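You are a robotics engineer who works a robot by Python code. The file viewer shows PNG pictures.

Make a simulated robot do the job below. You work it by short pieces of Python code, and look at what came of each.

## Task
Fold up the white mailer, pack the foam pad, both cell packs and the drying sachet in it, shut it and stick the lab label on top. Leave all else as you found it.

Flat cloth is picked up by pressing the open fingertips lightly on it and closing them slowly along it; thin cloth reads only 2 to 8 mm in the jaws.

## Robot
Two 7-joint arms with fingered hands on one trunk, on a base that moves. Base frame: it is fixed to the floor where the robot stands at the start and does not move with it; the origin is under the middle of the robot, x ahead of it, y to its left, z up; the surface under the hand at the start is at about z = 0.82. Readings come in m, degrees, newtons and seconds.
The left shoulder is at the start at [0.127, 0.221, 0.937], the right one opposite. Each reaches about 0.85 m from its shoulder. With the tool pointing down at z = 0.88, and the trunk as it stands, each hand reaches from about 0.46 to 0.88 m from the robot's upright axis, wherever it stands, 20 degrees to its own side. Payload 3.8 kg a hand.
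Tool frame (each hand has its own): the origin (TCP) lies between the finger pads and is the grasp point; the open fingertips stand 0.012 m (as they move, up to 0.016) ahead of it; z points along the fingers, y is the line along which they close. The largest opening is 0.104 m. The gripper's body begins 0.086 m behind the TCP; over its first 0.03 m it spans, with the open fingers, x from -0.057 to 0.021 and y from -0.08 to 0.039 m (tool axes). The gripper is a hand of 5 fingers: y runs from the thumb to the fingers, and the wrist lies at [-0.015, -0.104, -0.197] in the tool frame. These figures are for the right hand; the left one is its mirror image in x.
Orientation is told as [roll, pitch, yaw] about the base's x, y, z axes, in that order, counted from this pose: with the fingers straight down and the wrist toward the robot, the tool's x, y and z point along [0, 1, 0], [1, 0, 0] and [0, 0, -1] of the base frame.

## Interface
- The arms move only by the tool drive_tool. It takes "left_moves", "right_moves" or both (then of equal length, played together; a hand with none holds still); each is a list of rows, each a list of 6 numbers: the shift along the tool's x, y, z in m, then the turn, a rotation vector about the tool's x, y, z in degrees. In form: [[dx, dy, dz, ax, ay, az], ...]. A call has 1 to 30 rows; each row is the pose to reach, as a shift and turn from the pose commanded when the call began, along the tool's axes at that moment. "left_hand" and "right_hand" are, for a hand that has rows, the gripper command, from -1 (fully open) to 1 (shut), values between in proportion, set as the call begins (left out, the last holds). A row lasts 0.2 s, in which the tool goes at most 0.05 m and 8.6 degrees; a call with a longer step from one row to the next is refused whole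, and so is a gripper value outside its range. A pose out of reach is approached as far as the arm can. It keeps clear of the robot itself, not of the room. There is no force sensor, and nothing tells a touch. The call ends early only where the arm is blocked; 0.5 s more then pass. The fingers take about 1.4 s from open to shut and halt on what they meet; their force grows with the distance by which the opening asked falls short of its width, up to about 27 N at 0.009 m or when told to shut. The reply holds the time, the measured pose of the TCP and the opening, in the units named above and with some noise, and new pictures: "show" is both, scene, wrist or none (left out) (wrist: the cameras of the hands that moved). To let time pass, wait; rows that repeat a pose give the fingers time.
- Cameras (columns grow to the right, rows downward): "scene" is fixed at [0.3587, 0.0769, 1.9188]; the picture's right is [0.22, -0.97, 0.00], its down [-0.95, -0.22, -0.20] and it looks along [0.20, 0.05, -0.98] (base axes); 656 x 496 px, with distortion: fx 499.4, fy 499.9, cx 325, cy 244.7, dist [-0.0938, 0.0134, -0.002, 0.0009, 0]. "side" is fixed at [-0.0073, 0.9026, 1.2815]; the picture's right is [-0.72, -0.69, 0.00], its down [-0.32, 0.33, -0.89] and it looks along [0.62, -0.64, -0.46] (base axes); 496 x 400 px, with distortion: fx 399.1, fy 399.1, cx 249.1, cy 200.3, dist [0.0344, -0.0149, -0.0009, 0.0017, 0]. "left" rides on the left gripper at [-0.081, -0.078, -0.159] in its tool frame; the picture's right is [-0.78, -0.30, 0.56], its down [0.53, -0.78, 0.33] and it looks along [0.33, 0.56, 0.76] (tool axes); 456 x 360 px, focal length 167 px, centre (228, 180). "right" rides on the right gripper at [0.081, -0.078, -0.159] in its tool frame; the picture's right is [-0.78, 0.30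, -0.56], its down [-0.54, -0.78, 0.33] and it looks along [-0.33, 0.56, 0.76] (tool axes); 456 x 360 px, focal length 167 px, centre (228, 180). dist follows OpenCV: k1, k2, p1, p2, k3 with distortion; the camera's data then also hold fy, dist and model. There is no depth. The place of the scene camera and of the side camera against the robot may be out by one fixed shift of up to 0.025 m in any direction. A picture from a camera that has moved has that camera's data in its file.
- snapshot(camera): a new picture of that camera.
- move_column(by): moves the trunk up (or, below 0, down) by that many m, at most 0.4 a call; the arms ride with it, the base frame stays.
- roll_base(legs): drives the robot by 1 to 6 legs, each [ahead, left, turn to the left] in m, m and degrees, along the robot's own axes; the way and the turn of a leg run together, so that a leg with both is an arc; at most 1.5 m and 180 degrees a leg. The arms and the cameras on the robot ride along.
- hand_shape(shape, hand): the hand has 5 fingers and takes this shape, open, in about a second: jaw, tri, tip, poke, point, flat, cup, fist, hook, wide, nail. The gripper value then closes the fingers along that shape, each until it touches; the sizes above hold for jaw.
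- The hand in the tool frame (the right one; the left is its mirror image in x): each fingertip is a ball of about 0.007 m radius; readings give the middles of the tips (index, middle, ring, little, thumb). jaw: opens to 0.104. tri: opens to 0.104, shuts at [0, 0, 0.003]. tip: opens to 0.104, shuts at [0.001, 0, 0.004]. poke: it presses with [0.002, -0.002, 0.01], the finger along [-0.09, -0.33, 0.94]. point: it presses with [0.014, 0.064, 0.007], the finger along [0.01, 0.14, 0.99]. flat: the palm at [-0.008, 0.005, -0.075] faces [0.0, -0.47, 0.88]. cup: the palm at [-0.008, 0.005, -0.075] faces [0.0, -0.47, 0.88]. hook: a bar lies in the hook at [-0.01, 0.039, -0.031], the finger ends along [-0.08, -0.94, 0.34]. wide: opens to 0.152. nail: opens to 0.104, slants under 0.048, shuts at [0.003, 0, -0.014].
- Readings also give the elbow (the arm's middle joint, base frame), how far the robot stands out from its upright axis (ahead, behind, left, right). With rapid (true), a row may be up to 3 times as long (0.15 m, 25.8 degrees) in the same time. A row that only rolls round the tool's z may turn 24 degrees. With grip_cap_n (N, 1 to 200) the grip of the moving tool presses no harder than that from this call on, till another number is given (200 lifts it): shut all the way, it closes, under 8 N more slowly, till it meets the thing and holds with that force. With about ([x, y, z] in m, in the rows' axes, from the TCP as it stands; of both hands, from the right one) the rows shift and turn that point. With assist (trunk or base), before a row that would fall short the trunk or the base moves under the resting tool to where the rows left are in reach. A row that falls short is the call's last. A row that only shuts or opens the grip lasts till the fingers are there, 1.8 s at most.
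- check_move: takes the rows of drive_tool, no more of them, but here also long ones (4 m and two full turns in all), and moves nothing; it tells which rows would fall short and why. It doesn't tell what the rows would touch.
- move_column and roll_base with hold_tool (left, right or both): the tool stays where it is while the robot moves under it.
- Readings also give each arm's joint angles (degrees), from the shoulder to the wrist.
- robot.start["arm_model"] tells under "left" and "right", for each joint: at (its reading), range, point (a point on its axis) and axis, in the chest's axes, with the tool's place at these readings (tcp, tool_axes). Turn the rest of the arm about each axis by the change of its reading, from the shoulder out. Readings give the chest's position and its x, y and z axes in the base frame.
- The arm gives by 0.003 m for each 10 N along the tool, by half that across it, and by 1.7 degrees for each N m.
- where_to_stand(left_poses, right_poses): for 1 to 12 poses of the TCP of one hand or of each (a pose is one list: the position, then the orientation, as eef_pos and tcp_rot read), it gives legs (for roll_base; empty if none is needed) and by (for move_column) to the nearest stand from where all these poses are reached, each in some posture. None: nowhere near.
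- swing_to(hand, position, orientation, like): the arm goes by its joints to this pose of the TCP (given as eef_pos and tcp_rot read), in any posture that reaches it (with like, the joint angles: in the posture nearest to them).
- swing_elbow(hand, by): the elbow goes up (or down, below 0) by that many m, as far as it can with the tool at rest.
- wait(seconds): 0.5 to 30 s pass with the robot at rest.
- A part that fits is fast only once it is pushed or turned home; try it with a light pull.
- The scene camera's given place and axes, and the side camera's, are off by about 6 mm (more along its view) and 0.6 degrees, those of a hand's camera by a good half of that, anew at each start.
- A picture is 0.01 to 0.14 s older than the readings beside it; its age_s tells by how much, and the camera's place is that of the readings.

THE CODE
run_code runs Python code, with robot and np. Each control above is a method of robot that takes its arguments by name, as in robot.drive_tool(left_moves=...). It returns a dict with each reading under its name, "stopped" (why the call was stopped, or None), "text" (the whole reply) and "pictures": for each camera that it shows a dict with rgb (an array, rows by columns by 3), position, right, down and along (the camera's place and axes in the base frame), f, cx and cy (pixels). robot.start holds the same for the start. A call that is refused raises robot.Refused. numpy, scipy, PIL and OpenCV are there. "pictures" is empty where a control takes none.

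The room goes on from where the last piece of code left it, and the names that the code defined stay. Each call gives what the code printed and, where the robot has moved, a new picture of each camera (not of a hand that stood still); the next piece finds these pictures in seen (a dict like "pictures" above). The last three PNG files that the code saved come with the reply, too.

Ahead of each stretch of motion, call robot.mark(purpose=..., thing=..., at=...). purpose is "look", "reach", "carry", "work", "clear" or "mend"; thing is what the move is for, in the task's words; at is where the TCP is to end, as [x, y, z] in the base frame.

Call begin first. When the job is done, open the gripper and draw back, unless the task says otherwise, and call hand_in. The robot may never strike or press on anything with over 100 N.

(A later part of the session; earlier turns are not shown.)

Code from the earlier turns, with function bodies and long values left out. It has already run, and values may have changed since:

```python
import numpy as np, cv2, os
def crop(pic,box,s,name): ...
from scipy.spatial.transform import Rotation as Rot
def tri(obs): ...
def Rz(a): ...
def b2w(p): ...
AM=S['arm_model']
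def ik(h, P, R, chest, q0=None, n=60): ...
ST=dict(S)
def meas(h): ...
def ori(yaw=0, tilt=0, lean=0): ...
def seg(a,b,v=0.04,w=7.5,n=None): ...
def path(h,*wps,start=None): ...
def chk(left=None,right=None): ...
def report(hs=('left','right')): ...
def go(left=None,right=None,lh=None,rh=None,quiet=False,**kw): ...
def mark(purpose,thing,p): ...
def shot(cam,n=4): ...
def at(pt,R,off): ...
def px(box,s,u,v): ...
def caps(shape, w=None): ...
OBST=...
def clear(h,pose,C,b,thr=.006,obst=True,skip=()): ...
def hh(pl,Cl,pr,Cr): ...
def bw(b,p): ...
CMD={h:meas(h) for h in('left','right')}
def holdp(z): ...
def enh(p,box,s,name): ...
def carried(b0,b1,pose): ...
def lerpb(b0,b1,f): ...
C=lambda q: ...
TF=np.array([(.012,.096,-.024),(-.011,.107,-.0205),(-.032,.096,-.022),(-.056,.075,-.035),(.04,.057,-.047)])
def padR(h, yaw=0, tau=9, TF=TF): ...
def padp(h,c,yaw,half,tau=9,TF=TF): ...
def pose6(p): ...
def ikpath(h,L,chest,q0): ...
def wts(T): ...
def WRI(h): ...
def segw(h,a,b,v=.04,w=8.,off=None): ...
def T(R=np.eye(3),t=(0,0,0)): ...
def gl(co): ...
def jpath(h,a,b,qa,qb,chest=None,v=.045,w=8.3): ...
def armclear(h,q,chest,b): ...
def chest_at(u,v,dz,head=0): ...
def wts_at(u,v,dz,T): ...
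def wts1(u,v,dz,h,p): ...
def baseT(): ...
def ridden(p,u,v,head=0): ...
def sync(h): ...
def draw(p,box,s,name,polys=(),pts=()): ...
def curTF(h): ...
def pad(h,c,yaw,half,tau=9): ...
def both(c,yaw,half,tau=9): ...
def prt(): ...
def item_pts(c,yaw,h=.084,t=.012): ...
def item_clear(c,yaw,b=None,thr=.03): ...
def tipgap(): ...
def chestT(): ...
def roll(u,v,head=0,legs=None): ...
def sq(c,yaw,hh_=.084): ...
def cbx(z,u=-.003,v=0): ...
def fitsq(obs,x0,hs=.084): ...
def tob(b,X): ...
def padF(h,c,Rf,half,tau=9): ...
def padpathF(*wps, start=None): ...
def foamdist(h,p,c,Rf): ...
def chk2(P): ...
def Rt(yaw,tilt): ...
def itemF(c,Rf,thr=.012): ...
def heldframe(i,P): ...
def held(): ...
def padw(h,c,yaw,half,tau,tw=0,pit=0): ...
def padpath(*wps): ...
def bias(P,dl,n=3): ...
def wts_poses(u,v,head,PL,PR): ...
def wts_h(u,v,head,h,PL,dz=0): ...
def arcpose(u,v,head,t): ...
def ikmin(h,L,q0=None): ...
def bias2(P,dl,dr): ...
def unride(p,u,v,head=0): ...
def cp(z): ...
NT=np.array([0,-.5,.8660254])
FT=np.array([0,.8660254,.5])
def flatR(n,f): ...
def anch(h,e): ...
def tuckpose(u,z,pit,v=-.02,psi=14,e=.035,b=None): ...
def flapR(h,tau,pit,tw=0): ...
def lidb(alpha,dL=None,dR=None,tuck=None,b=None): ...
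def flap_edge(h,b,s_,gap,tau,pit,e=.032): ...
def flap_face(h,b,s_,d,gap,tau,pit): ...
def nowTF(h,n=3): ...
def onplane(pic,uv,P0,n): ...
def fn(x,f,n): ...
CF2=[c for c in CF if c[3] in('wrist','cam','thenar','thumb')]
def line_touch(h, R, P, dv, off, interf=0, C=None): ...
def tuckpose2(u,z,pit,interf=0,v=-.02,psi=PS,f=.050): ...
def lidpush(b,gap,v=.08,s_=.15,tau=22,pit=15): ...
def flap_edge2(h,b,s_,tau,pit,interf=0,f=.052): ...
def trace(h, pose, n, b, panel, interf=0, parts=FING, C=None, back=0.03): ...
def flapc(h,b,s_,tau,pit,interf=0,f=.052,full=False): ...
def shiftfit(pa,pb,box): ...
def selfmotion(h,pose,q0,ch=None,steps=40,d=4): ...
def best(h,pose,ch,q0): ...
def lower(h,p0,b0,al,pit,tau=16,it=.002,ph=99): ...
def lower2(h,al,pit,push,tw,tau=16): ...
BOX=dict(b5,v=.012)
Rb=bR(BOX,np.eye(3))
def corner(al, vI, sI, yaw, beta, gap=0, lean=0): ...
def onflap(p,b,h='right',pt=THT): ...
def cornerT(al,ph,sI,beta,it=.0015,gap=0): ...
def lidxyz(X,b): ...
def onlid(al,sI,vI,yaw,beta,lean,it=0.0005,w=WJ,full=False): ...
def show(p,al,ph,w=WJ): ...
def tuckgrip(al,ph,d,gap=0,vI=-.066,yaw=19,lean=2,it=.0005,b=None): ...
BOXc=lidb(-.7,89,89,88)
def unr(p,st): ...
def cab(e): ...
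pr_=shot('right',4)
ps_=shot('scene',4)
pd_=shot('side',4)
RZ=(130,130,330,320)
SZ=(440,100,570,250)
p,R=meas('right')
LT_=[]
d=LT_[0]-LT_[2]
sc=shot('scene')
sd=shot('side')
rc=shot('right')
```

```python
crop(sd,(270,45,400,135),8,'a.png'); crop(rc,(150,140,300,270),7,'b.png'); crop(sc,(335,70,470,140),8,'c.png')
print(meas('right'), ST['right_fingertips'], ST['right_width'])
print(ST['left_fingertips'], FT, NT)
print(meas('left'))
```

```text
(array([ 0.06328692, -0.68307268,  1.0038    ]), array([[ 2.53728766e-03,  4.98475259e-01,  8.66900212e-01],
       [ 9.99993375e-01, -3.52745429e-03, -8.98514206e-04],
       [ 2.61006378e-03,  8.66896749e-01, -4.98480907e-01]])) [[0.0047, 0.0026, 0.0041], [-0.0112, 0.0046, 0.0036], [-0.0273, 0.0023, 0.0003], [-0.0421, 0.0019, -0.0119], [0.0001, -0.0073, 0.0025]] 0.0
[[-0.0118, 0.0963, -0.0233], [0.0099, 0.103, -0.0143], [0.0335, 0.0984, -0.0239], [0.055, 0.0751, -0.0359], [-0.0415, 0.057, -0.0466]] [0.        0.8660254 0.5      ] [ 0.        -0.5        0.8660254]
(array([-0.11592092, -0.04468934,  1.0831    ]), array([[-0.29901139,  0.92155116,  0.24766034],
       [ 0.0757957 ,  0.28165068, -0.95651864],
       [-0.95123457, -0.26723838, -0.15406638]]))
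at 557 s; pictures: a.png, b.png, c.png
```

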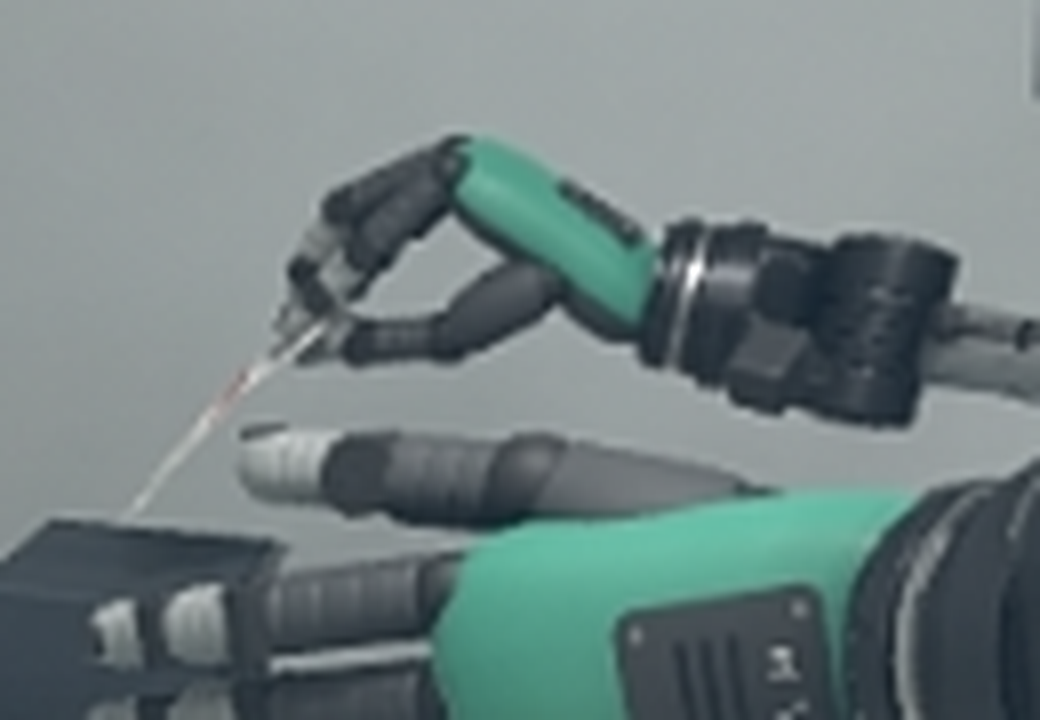

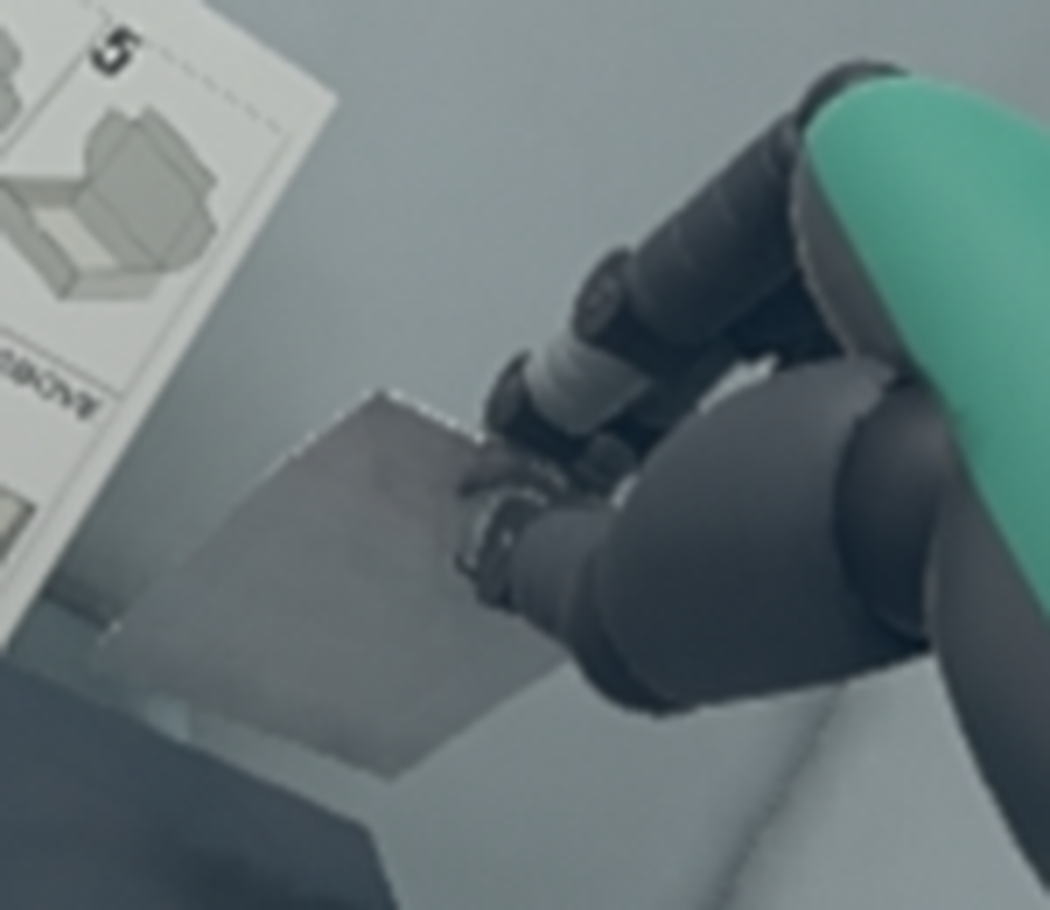

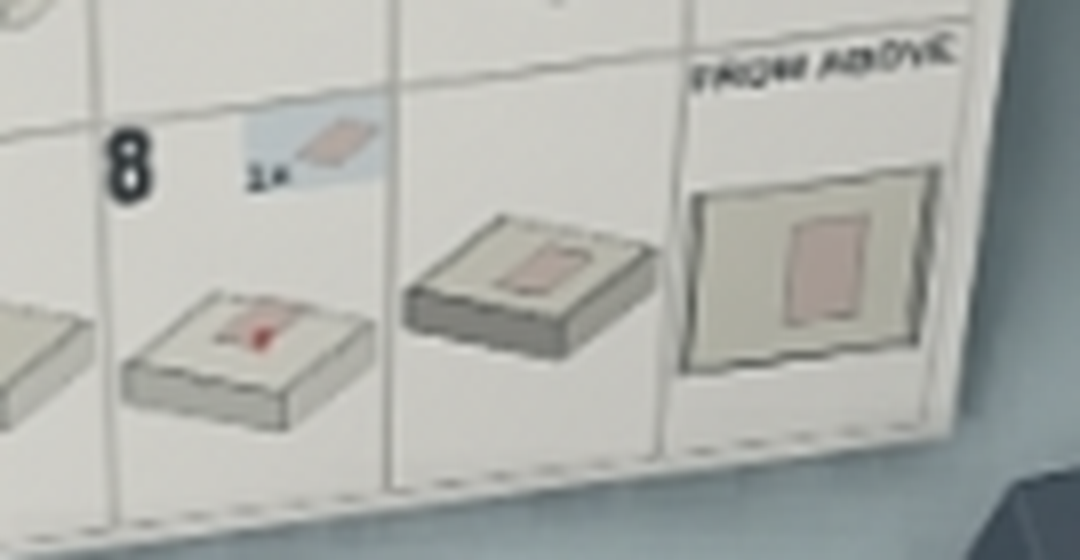

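```python
print(AM['left']['range']); print(AM['right']['range'])
print(TF); print([(a.round(3).tolist(),b.round(3).tolist(),r,n) for a,b,r,n in CF2])
ZL=0.070  # lid top, box coords
VL=-0.020; UF=0.0575
Rlay=Rb@ori(0,60)
def layp(d,h,R=Rlay): return (bw(BOX,np.array([UF-d,VL+.004,ZL+h])),R)
Plow=layp(.099,.026); Phov=layp(.068,.11)
STD=(-.63,-.02)
ch=chest_at(*STD,0)
for P_ in (Phov,Plow):
    print(P_[0].round(3),ik('right',P_[0],P_[1],ch,ST['right_joint angles']), wts_h(*STD,0,'right',[P_]))
TFl=np.array(TF)*[-1,1,1]
def palmR(h,yaw,pit,rol):
    # palm down; yaw (box), fingers pitched down, rol>0 lifts the thumb side
    s=1 if h=='left' else -1
    R=flatR([0,0,-1],[1,0,0])
    return Rb@Rz(np.radians(yaw))@Rot.from_euler('y',pit,degrees=True).as_matrix()@Rot.from_euler('x',-s*rol,degrees=True).as_matrix()@R
Cj=caps('jaw',0.0)
res=[]
for yaw in range(-80,-10,10):
  for pit in range(20,75,10):
    for rol in range(0,100,10):
        R=palmR('left',yaw,pit,rol); Tz=(TFl@R.T)[:,2]; i=Tz.argmin()
        p=at(bw(BOX,np.array([.043,VL,ZL+.007])),R,TFl[i])
        q,err,mg,el=ik('left',p[0],p[1],ch,ST['left_joint angles'])
        rot=np.degrees(Rot.from_matrix(R@CMD['left'][1].T).magnitude())
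        c=hh(p,CF2,Plow,Cj)
        if err<1e-3 and mg>10 and c[0]>20: res.append((yaw,pit,rol,int(i),((Tz-Tz.min())*1000).round().astype(int).tolist(),c,q.round().astype(int).tolist(),round(rot)))
for r in res:
    if sorted(r[4])[1]<=2: print(r)
```

```text
, 11, -76, 36, -70, 87, -149], 72)
(-80, 70, 80, 1, [18, 0, 2, 17, 70], (61, 'index', 'middle'), [84, 6, -82, 31, -74, 93, -154], 84)
(-80, 70, 90, 1, [18, 0, 2, 17, 71], (61, 'ring', 'index'), [83, 8, -81, 34, -72, 91, -144], 78)
(-70, 40, 70, 3, [32, 10, 0, 0, 83], (45, 'thenar', 'middle'), [66, 24, -66, 61, -75, 69, -161], 66)
(-70, 40, 80, 3, [35, 11, 1, 0, 86], (57, 'thenar', 'middle'), [65, 22, -64, 58, -72, 70, -155], 60)
(-70, 40, 90, 3, [36, 12, 1, 0, 87], (66, 'palm', 'index'), [65, 22, -61, 55, -69, 69, -149], 55)
(-70, 60, 60, 2, [20, 2, 0, 12, 72], (50, 'thumb', 'middle'), [80, 17, -81, 52, -77, 82, -158], 83)
(-70, 60, 70, 2, [22, 2, 0, 11, 75], (60, 'thenar', 'middle'), [79, 17, -79, 51, -75, 81, -150], 76)
(-70, 60, 80, 2, [23, 2, 0, 10, 77], (61, 'little', 'index'), [78, 17, -77, 50, -73, 80, -143], 70)
(-70, 60, 90, 2, [23, 2, 0, 10, 77], (57, 'little', 'index'), [77, 18, -76, 50, -71, 78, -135], 65)
(-70, 70, 60, 1, [17, 0, 2, 19, 68], (51, 'thumb', 'middle'), [85, 10, -85, 41, -77, 90, -158], 90)
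(-70, 70, 70, 1, [17, 0, 2, 18, 69], (59, 'thumb', 'middle'), [84, 11, -84, 43, -75, 89, -148], 83)
(-70, 70, 80, 1, [18, 0, 2, 17, 70], (61, 'ring', 'index'), [83, 13, -82, 45, -74, 87, -139], 77)
(-70, 70, 90, 1, [18, 0, 2, 17, 71], (55, 'little', 'index'), [82, 15, -81, 47, -72, 84, -130], 71)
(-60, 40, 60, 2, [30, 9, 0, 1, 79], (37, 'thumb', 'middle'), [64, 34, -68, 77, -81, 61, -154], 64)
(-60, 40, 70, 3, [32, 10, 0, 0, 83], (43, 'thenar', 'middle'), [65, 28, -68, 70, -79, 60, -148], 57)
(-60, 40, 80, 3, [35, 11, 1, 0, 86], (54, 'thenar', 'middle'), [63, 27, -65, 68, -76, 59, -142], 51)
(-60, 40, 90, 3, [36, 12, 1, 0, 87], (58, 'palm', 'index'), [62, 27, -62, 67, -74, 58, -136], 46)
(-60, 60, 40, 1, [16, 0, 0, 15, 65], (31, 'thumb', 'middle'), [82, 23, -85, 64, -82, 78, -160], 91)
(-60, 60, 50, 2, [18, 1, 0, 13, 69], (43, 'thenar', 'middle'), [81, 20, -83, 61, -80, 77, -152], 83)
(-60, 60, 60, 2, [20, 2, 0, 12, 72], (51, 'thenar', 'middle'), [80, 20, -81, 60, -79, 76, -144], 76)
(-60, 60, 70, 2, [22, 2, 0, 11, 75], (59, 'thenar', 'middle'), [78, 21, -79, 60, -77, 75, -137], 69)
(-60, 60, 80, 2, [23, 2, 0, 10, 77], (55, 'little', 'index'), [77, 22, -77, 60, -76, 73, -129], 63)
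(-60, 60, 90, 2, [23, 2, 0, 10, 77], (51, 'little', 'index'), [76, 23, -76, 61, -74, 70, -121], 58)
(-60, 70, 60, 1, [17, 0, 2, 19, 68], (56, 'thumb', 'middle'), [84, 15, -85, 50, -77, 85, -144], 82)
(-60, 70, 70, 1, [17, 0, 2, 18, 69], (60, 'ring', 'index'), [83, 16, -84, 52, -76, 83, -135], 76)
(-60, 70, 80, 1, [18, 0, 2, 17, 70], (54, 'little', 'index'), [82, 18, -82, 54, -75, 80, -126], 70)
(-60, 70, 90, 1, [18, 0, 2, 17, 71], (46, 'little', 'index'), [81, 20, -81, 57, -74, 77, -116], 65)
(-50, 40, 60, 2, [30, 9, 0, 1, 79], (31, 'thenar', 'index'), [66, 37, -73, 85, -87, 52, -138], 56)
(-50, 40, 70, 3, [32, 10, 0, 0, 83], (41, 'thenar', 'middle'), [66, 31, -72, 77, -84, 50, -132], 49)
(-50, 40, 80, 3, [35, 11, 1, 0, 86], (48, 'palm', 'index'), [63, 31, -69, 76, -82, 49, -127], 42)
(-50, 40, 90, 3, [36, 12, 1, 0, 87], (50, 'palm', 'index'), [61, 31, -66, 76, -80, 47, -122], 37)
(-50, 60, 30, 1, [14, 0, 2, 18, 61], (26, 'thumb', 'middle'), [84, 25, -88, 70, -86, 75, -154], 91)
(-50, 60, 40, 1, [16, 0, 0, 15, 65], (33, 'thumb', 'middle'), [82, 26, -86, 70, -84, 74, -146], 83)
(-50, 60, 50, 2, [18, 1, 0, 13, 69], (42, 'thenar', 'middle'), [81, 22, -84, 66, -83, 72, -138], 76)
(-50, 60, 60, 2, [20, 2, 0, 12, 72], (50, 'thenar', 'middle'), [79, 23, -82, 66, -81, 71, -131], 68)
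(-50, 60, 70, 2, [22, 2, 0, 11, 75], (53, 'little', 'index'), [78, 24, -80, 67, -80, 68, -123], 62)
(-50, 60, 80, 2, [23, 2, 0, 10, 77], (50, 'little', 'index'), [76, 25, -78, 67, -79, 66, -116], 56)
(-50, 60, 90, 2, [23, 2, 0, 10, 77], (46, 'little', 'index'), [75, 26, -77, 69, -79, 63, -107], 52)
(-50, 70, 60, 1, [17, 0, 2, 19, 68], (58, 'thenar', 'middle'), [84, 18, -85, 57, -78, 81, -131], 76)
(-50, 70, 70, 1, [17, 0, 2, 18, 69], (52, 'little', 'index'), [82, 19, -84, 59, -77, 78, -122], 69)
(-50, 70, 80, 1, [18, 0, 2, 17, 70], (44, 'little', 'index'), [81, 21, -82, 62, -77, 75, -112], 64)
(-50, 70, 90, 1, [18, 0, 2, 17, 71], (37, 'little', 'index'), [80, 23, -81, 64, -77, 71, -103], 60)
(-40, 40, 60, 2, [30, 9, 0, 1, 79], (26, 'thenar', 'middle'), [69, 38, -79, 91, -97, 44, -118], 49)
(-40, 40, 70, 3, [32, 10, 0, 0, 83], (36, 'wrist', 'index'), [69, 32, -78, 83, -93, 42, -114], 41)
(-40, 40, 80, 3, [35, 11, 1, 0, 86], (40, 'palm', 'index'), [66, 33, -75, 82, -91, 39, -108], 35)
(-40, 40, 90, 3, [36, 12, 1, 0, 87], (41, 'palm', 'index'), [64, 34, -73, 82, -90, 37, -102], 30)
(-40, 60, 30, 1, [14, 0, 2, 18, 61], (28, 'thumb', 'middle'), [84, 26, -90, 74, -88, 72, -140], 84)
(-40, 60, 40, 1, [16, 0, 0, 15, 65], (35, 'thenar', 'middle'), [82, 27, -87, 75, -87, 71, -133], 76)
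(-40, 60, 50, 2, [18, 1, 0, 13, 69], (43, 'thenar', 'middle'), [81, 23, -86, 71, -86, 68, -125], 69)
(-40, 60, 60, 2, [20, 2, 0, 12, 72], (51, 'thenar', 'middle'), [80, 24, -84, 71, -85, 66, -117], 62)
(-40, 60, 70, 2, [22, 2, 0, 11, 75], (48, 'little', 'index'), [78, 26, -82, 72, -84, 63, -109], 55)
(-40, 60, 80, 2, [23, 2, 0, 10, 77], (45, 'little', 'index'), [77, 27, -80, 73, -85, 60, -101], 50)
(-40, 60, 90, 2, [23, 2, 0, 10, 77], (42, 'little', 'index'), [75, 28, -79, 75, -85, 56, -92], 47)
(-40, 70, 60, 1, [17, 0, 2, 19, 68], (50, 'little', 'index'), [83, 20, -86, 63, -80, 76, -118], 69)
(-40, 70, 70, 1, [17, 0, 2, 18, 69], (43, 'little', 'index'), [82, 22, -84, 65, -80, 73, -109], 64)
(-40, 70, 80, 1, [18, 0, 2, 17, 70], (35, 'little', 'index'), [81, 23, -83, 67, -80, 69, -99], 59)
(-40, 70, 90, 1, [18, 0, 2, 17, 71], (28, 'little', 'index'), [80, 25, -82, 70, -81, 66, -89], 56)
(-30, 40, 60, 2, [30, 9, 0, 1, 79], (21, 'thenar', 'middle'), [70, 37, -83, 95, -111, 42, -96], 42)
(-30, 40, 70, 3, [32, 10, 0, 0, 83], (26, 'palm', 'index'), [71, 32, -82, 87, -108, 38, -91], 34)
(-30, 40, 80, 3, [35, 11, 1, 0, 86], (28, 'palm', 'index'), [68, 33, -79, 87, -108, 35, -84], 28)
(-30, 40, 90, 3, [36, 12, 1, 0, 87], (30, 'palm', 'index'), [64, 34, -76, 87, -110, 33, -76], 24)
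(-30, 60, 30, 1, [14, 0, 2, 18, 61], (28, 'thenar', 'middle'), [85, 26, -91, 78, -91, 70, -126], 78)
(-30, 60, 40, 1, [16, 0, 0, 15, 65], (33, 'thenar', 'middle'), [83, 27, -89, 79, -90, 68, -118], 70)
(-30, 60, 50, 2, [18, 1, 0, 13, 69], (46, 'thenar', 'middle'), [82, 23, -87, 74, -89, 65, -111], 63)
(-30, 60, 60, 2, [20, 2, 0, 12, 72], (45, 'palm', 'index'), [80, 25, -85, 75, -89, 62, -103], 56)
(-30, 60, 70, 2, [22, 2, 0, 11, 75], (43, 'palm', 'index'), [79, 26, -84, 76, -90, 59, -95], 50)
(-30, 60, 80, 2, [23, 2, 0, 10, 77], (39, 'little', 'index'), [77, 28, -82, 78, -91, 55, -85], 46)
(-30, 60, 90, 2, [23, 2, 0, 10, 77], (36, 'little', 'index'), [76, 29, -81, 80, -93, 52, -75], 43)
(-30, 70, 60, 1, [17, 0, 2, 19, 68], (41, 'little', 'index'), [83, 21, -86, 67, -82, 72, -105], 64)
(-30, 70, 70, 1, [17, 0, 2, 18, 69], (34, 'little', 'index'), [82, 23, -85, 70, -83, 69, -95], 59)
(-30, 70, 80, 1, [18, 0, 2, 17, 70], (26, 'little', 'index'), [81, 24, -84, 72, -85, 65, -85], 55)
(-20, 60, 30, 1, [14, 0, 2, 18, 61], (28, 'thenar', 'middle'), [86, 25, -92, 79, -94, 68, -113], 72)
(-20, 60, 40, 1, [16, 0, 0, 15, 65], (33, 'thenar', 'middle'), [84, 26, -90, 81, -94, 66, -104], 65)
(-20, 60, 50, 2, [18, 1, 0, 13, 69], (39, 'palm', 'index'), [83, 23, -89, 76, -93, 63, -97], 58)
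(-20, 60, 60, 2, [20, 2, 0, 12, 72], (37, 'palm', 'index'), [81, 24, -87, 77, -95, 59, -89], 51)
(-20, 60, 70, 2, [22, 2, 0, 11, 75], (34, 'palm', 'index'), [80, 26, -86, 79, -96, 56, -79], 47)
(-20, 60, 80, 2, [23, 2, 0, 10, 77], (32, 'palm', 'index'), [78, 28, -85, 81, -99, 53, -69], 43)
(-20, 60, 90, 2, [23, 2, 0, 10, 77], (29, 'little', 'index'), [77, 29, -83, 83, -103, 50, -58], 42)
(-20, 70, 60, 1, [17, 0, 2, 19, 68], (32, 'little', 'index'), [84, 22, -87, 70, -86, 69, -92], 60)
(-20, 70, 70, 1, [17, 0, 2, 18, 69], (25, 'little', 'index'), [82, 23, -86, 73, -87, 65, -82], 56)
at 557 s; pictures: scene, side
```

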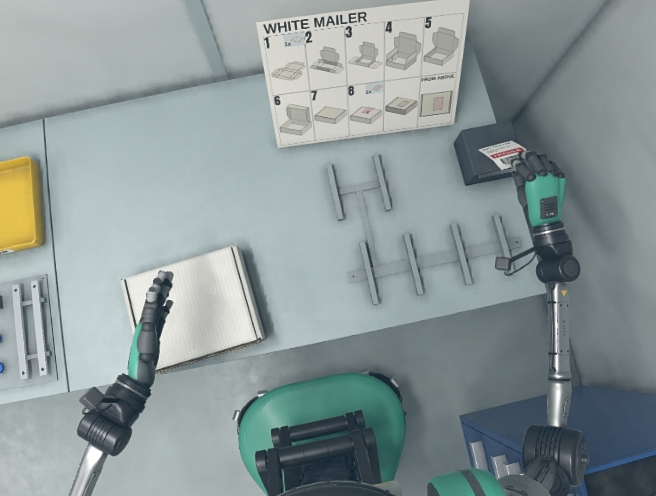

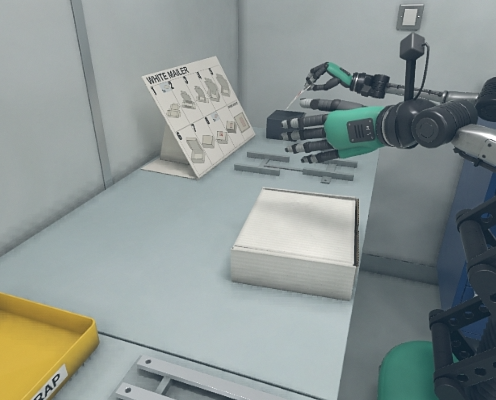

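```python
print([cab(arcpose(*STD,0,t)((b2w(ST['right_elbow']),np.eye(3)))[0]) for t in (.01,.1,.2,.3,.5,1)])
for P_ in (Phov,Plow):
    print(P_[0].round(3),ik('right',P_[0],P_[1],ch,ST['right_joint angles']), wts_h(*STD,0,'right',[P_]))
print(AM['left']['range'])
assert all(wts_h(*STD,0,'right',[P_])=='ok' for P_ in (Phov,Plow))
mark('carry','lab label',ridden(CMD['right'],*STD)[0])
roll(*STD,0)
for h in ('left','right'): CMD[h]=sync(h)
```

```text
[0.089, 0.09, 0.095, 0.103, 0.127, 0.203]
[-0.082 -0.005  1.002] (array([ 19.23437208,  15.39049344, -49.60671867, 105.21644979,
       -64.90944134, -47.08473265,  78.65094517]), np.float64(2.1357915990642176e-16), np.float64(38.390493442323795), array([-0.50649759, -0.29595142,  0.9620376 ])) ok
[-0.113 -0.008  0.918] (array([-11.06560683, -17.55491124, -18.87160779,  97.55412968,
        29.41388536,  12.78332759, -50.84972653]), np.float64(3.7921658777208434e-16), np.float64(5.445088756165067), array([-0.64555846, -0.14332591,  0.95968833])) ok
[[-66.0, 170.0], [-23.0, 147.0], [-147.0, 147.0], [2.0, 144.0], [-164.0, 164.0], [-115.0, 115.0], [-172.0, 172.0]]
stopped None stand [-0.6349 -0.0227  0.    ] 0.29 t 559.3
left at [-0.2237  0.1196  1.0832] off mm [ 1.2 -1.   0.2] deg [-0.   0.3 -0.2] w 0.0959 q [-22.8, 56.1, 10.6, 140.5, -119.3, 28.0, -87.4] elb [-0.65  0.45  1.08]
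   tips tool [-0.0118, 0.0963, -0.0233] [-0.0415, 0.057, -0.0466] W [[-0.1374, 0.1685, 1.0721], [-0.1705, 0.1774, 1.1144]]
right at [-0.0424 -0.5157  1.0047] off mm [ 1.3 -2.5  0.2] deg [ 0.1  0.  -0.2] w 0.0 q [2.7, 40.7, 13.5, 83.9, -35.1, 14.7, 76.1] elb [-0.58 -0.44  1.01]
   tips tool [0.005, 0.0017, 0.0043] [0.0001, -0.0073, 0.0025] W [[-0.0379, -0.5107, 1.004], [-0.0439, -0.5156, 0.9971]]
left n 30 res 0.0012 dp [ 1.  -1.4  0.1] dR [-0.01  0.   -0.06]
right n 35 res 0.0007 dp [ 3.  -2.2  0. ] dR [ 0.07  0.04 -0.14]
at 559 s; pictures: scene, right, left, side
```

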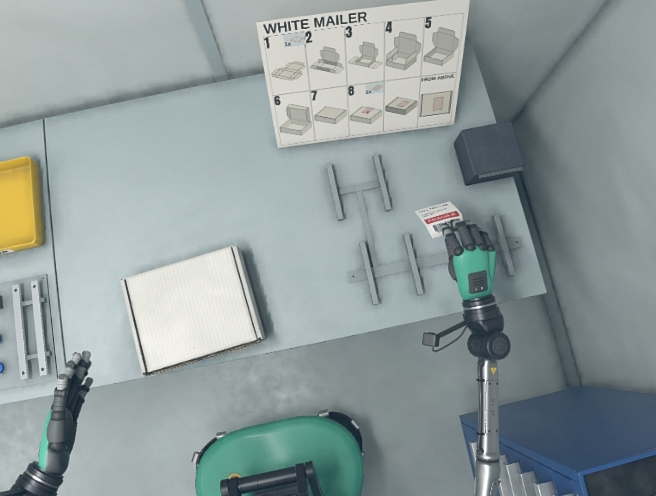

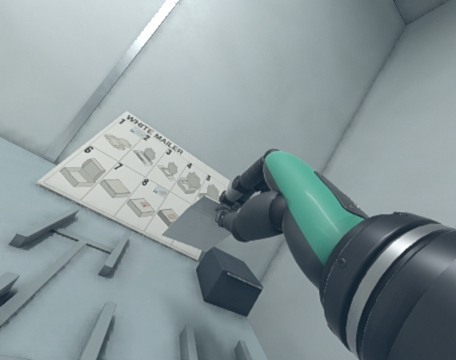

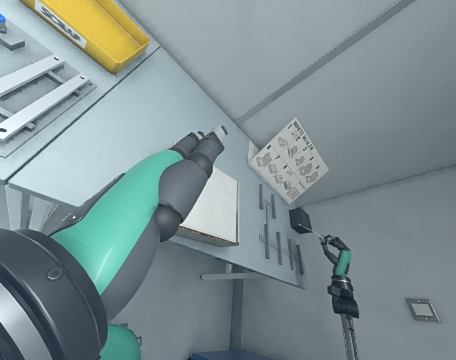

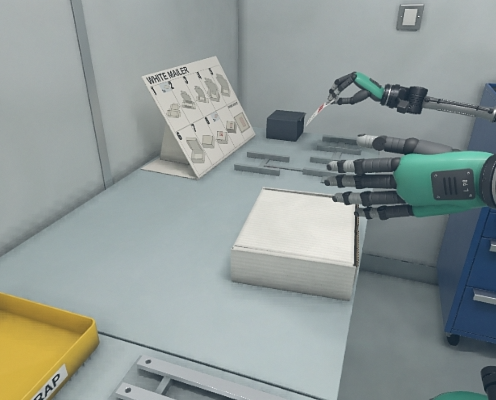

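```python
sc=shot('scene'); sd=shot('side'); rc=shot('right')
lab=lambda u0,u1,v0,v1,z:[bw(BOX,np.array([u,v,z])) for u,v in((u0,v0),(u0,v1),(u1,v1),(u1,v0))]
draw(sc,(105,230,285,390),6,'a.png',polys=[lab(-.099,.101,-.114,.114,ZL),lab(-.0575,.0575,VL-.0385,VL+.0385,ZL)])
draw(sd,(215,170,385,310),6,'b.png',polys=[lab(-.099,.101,-.114,.114,ZL),lab(-.0575,.0575,VL-.0385,VL+.0385,ZL)])
LT=np.array([(0.035,-0.005,-0.010),(0.034,-0.035,0.097),(-0.042,-0.031,0.101),(-.042,-.003,-.008)])
p,R=meas('right'); draw(rc,(150,160,270,270),8,'c.png',polys=[p+LT@R.T])
for yaw,pit,rol in((-50,60,50),(-40,60,50),(-50,60,40),(-50,40,70),(-60,60,50)):
    R=palmR('left',yaw,pit,rol); X=TFl@R.T@Rb; print(yaw,pit,rol,((X-X[1])*1000).round().astype(int).tolist())
Rpin=palmR('left',-50,60,50)
def pinp(u,v,h,R=None):
    R=Rpin if R is None else R
    return at(bw(BOX,np.array([u,v,ZL+.007+h])),R,(TFl[1]+TFl[2])/2)
Lrdy=pinp(.047,.06,.07)
PR=path('right',(Phov[0],Phov[1],.04,7)); PLf=seg(CMD['left'],Lrdy,n=len(PR))
print(len(PR),np.degrees(Rot.from_matrix(Rpin@CMD['left'][1].T).magnitude()))
chk2({'left':PLf,'right':PR})
chk(right=PR+seg(Phov,Plow,.02))
for x in ikmin('right',PR+seg(Phov,Plow,.02))[::2]: print(x)
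for x in ikmin('left',PLf)[::2]: print(x)
```

```text
-50 60 50 [[-8, -16, 17], [0, 0, 0], [-4, 23, -1], [-11, 54, 12], [-23, -27, 68]]
-40 60 50 [[-5, -17, 17], [0, 0, 0], [-8, 22, -1], [-20, 51, 12], [-18, -30, 68]]
-50 60 40 [[-11, -16, 16], [0, 0, 0], [-1, 24, 0], [-3, 54, 15], [-31, -26, 65]]
-50 40 70 [[-5, -10, 22], [0, 0, 0], [-10, 19, -10], [-25, 49, -10], [-22, -3, 73]]
-60 60 50 [[-11, -15, 17], [0, 0, 0], [0, 24, -1], [-1, 55, 12], [-27, -22, 68]]
13 75.8194926480637
every row is in reach
right every row is in reach
right fingertips at the last pose, as now bent (base frame): [[0.34, 0.335, 0.918], [0.349, 0.321, 0.921], [0.354, 0.305, 0.919], [0.352, 0.287, 0.925], [0.338, 0.327, 0.911]]
([0, 39, 12, 91, -36, 9, 76], array([-0.589, -0.427,  1.009]))
([-3, 35, 7, 102, -38, 0, 74], array([-0.602, -0.411,  0.996]))
([-3, 31, -1, 109, -41, -9, 71], array([-0.604, -0.389,  0.981]))
([-1, 25, -9, 113, -45, -16, 67], array([-0.598, -0.357,  0.965]))
([1, 16, -17, 114, -52, -21, 63], array([-0.591, -0.312,  0.95 ]))
([2, 6, -24, 111, -61, -23, 62], array([-0.587, -0.256,  0.941]))
([3, -5, -30, 105, -74, -25, 65], array([-0.584, -0.2  ,  0.943]))
([0, -4, -30, 103, -87, -23, 78], array([-0.6  , -0.205,  0.942]))
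([-1, 0, -33, 99, -97, -27, 92], array([-0.604, -0.223,  0.94 ]))
([-16, 63, 6, 137, -113, 28, -90], array([-0.625,  0.466,  1.103]))
([7, 71, -12, 130, -99, 34, -101], array([-0.574,  0.478,  1.132]))
([25, 62, -23, 121, -95, 51, -111], array([-0.53 ,  0.457,  1.108]))
([39, 54, -31, 112, -95, 66, -118], array([-0.481,  0.431,  1.098]))
([50, 46, -38, 101, -96, 78, -125], array([-0.435,  0.401,  1.101]))
([60, 38, -45, 89, -97, 88, -133], array([-0.394,  0.366,  1.115]))
([68, 29, -51, 75, -100, 96, -141], array([-0.36 ,  0.325,  1.134]))
at 559 s; pictures: scene, side, a.png, b.png, c.png
```

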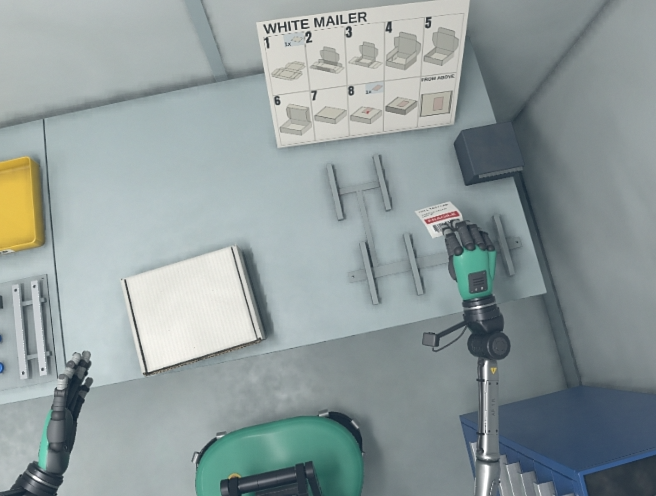

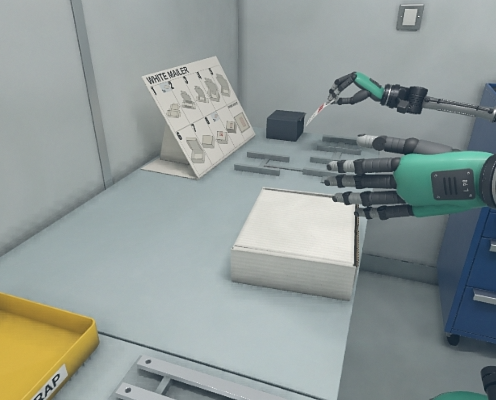

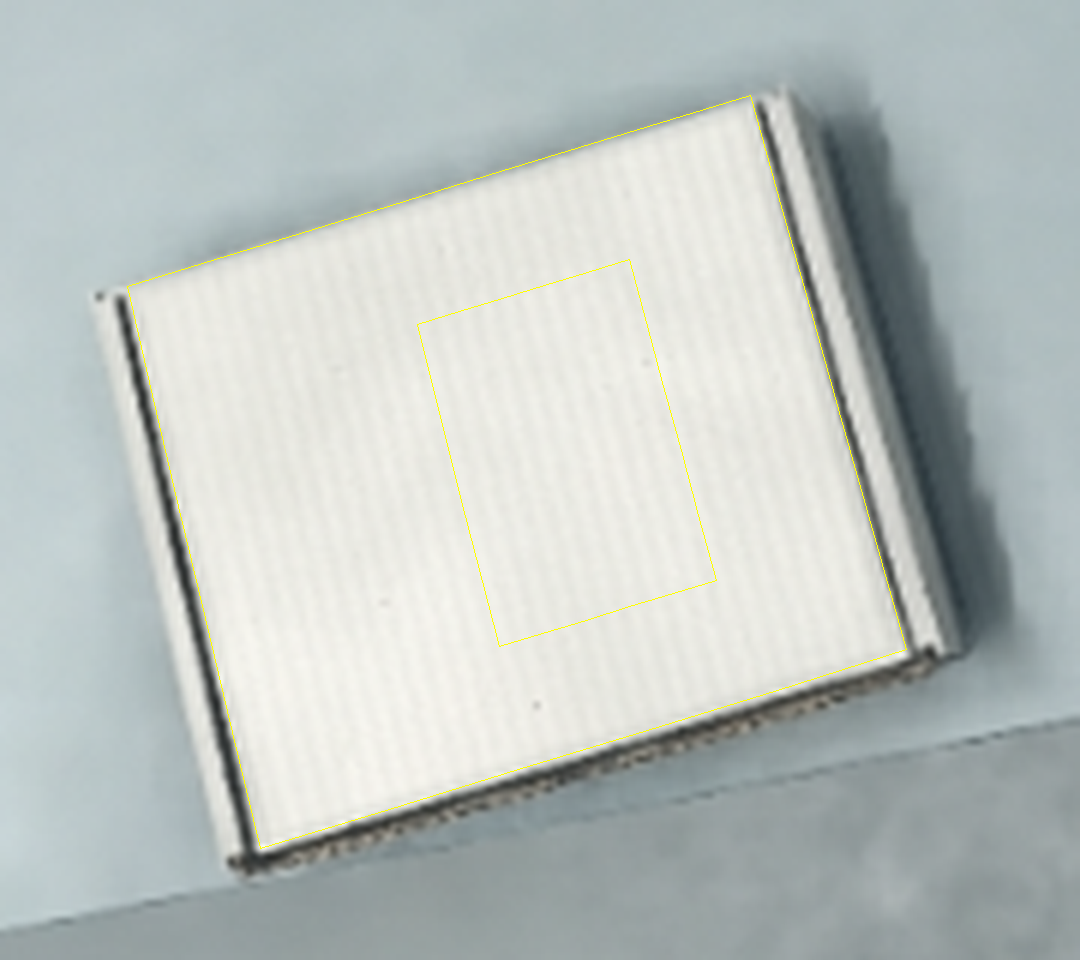

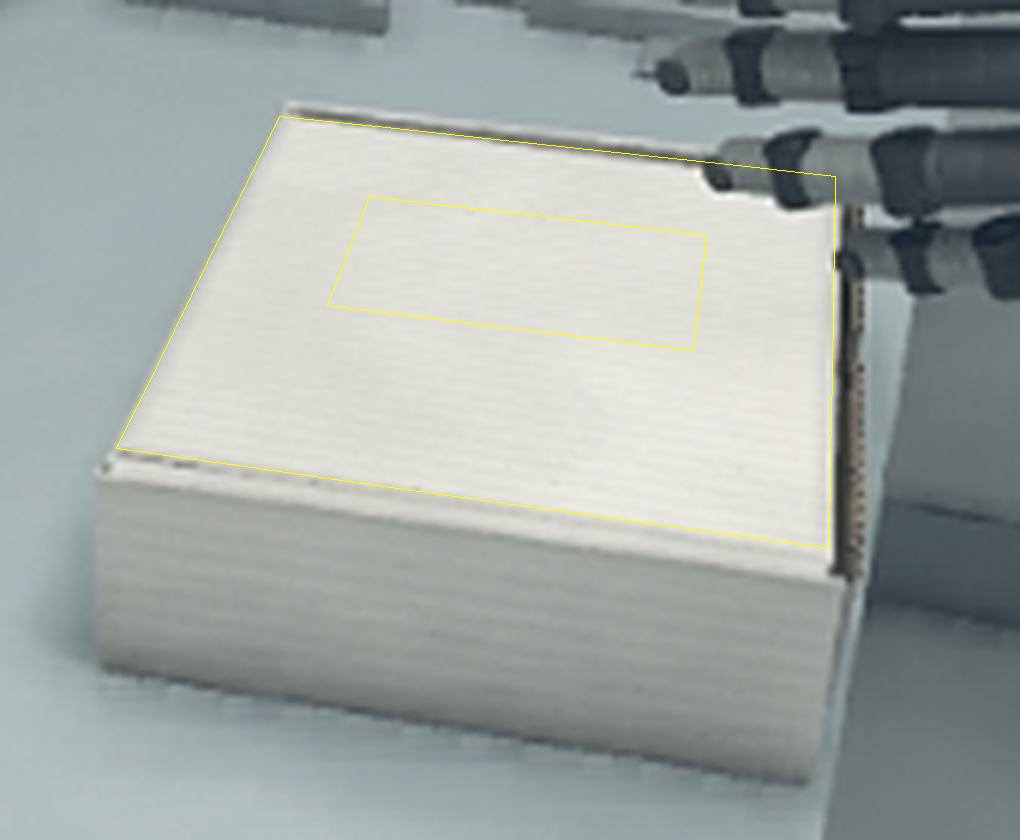

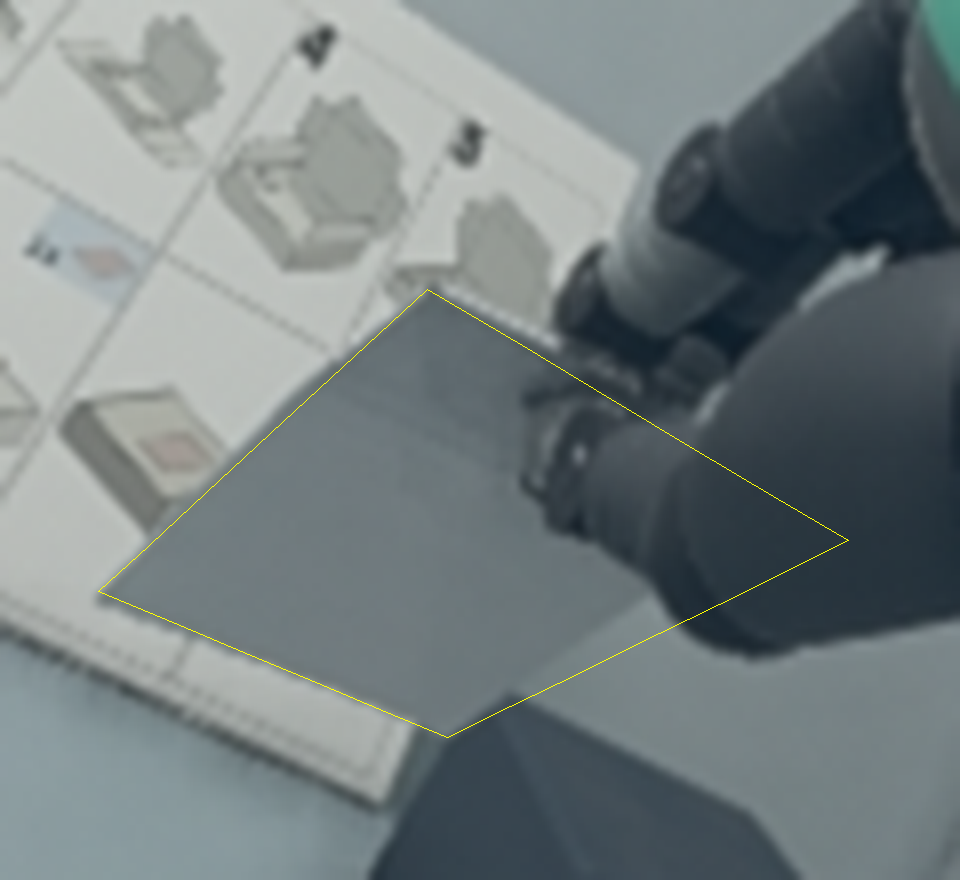

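```python
Lrdy=pinp(.047,.05,.085)
n=16; ts=np.arange(1,n+1)/n; e=ts-np.sin(2*np.pi*ts)/(2*np.pi)*.45
def interp(a,b,t):
    rv=Rot.from_matrix(b[1]@a[1].T).as_rotvec(); return (a[0]+(b[0]-a[0])*t,Rot.from_rotvec(rv*t).as_matrix()@a[1])
PR=[(lambda p:(p[0]+[0,0,.025*np.sin(np.pi*t)],p[1]))(interp(CMD['right'],Phov,t)) for t in e]
PLf=[interp(CMD['left'],Lrdy,t) for t in e]
print(max(np.linalg.norm(a[0]-b[0]) for a,b in zip(PR[1:],PR)),[hh(a,CF2,b,Cj)[0] for a,b in zip(PLf,PR)])
print([clear('left',a,CF2,BOXc,.03) for a in PLf[::5]])
if chk2({'left':PLf,'right':PR}):
    mark('carry','lab label',Phov[0]); go(left=PLf,right=PR)
    sc=shot('scene'); sd=shot('side'); rc=shot('right'); lc=shot('left')
    p,R=meas('right'); PO=[lab(-.0575,.0575,VL-.0385,VL+.0385,ZL),p+LT@R.T]
    draw(sc,(105,230,285,390),6,'a.png',polys=PO); draw(sd,(215,110,405,290),5,'b.png',polys=PO); draw(rc,(110,150,290,330),5,'c.png',polys=PO)
```

```text
0.04605580471289371 [561, 538, 511, 478, 440, 397, 350, 302, 259, 220, 168, 124, 89, 62, 43, 30]
[{}, {}, {}, {}]
every row is in reach
t 563.8
left at [-0.1208  0.0631  1.0358] off mm [ 1.8  0.9 -0.6] deg [-0.3  0.3 -0.1] w 0.0959 q [69.2, 27.2, -50.3, 74.2, -99.6, 97.0, -140.3] elb [-0.35  0.32  1.14]
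   tips tool [-0.0118, 0.0963, -0.0233] [-0.0415, 0.057, -0.0466] W [[-0.0313, 0.0378, 0.9998], [-0.0461, 0.0267, 1.0511]]
right at [-0.0828 -0.0062  1.0015] off mm [-1.1 -1.3  0. ] deg [ 0.1 -0.3 -0.1] w 0.0 q [15.0, 11.9, -44.7, 105.1, -67.7, -42.4, 76.4] elb [-0.53 -0.28  0.95]
   tips tool [0.0057, 0.002, 0.0041] [0.0006, -0.0077, 0.0024] W [[-0.0789, -0.0001, 1.0012], [-0.0846, -0.0058, 0.9936]]
at 564 s; pictures: scene, right, left, side, a.png, b.png, c.png
```

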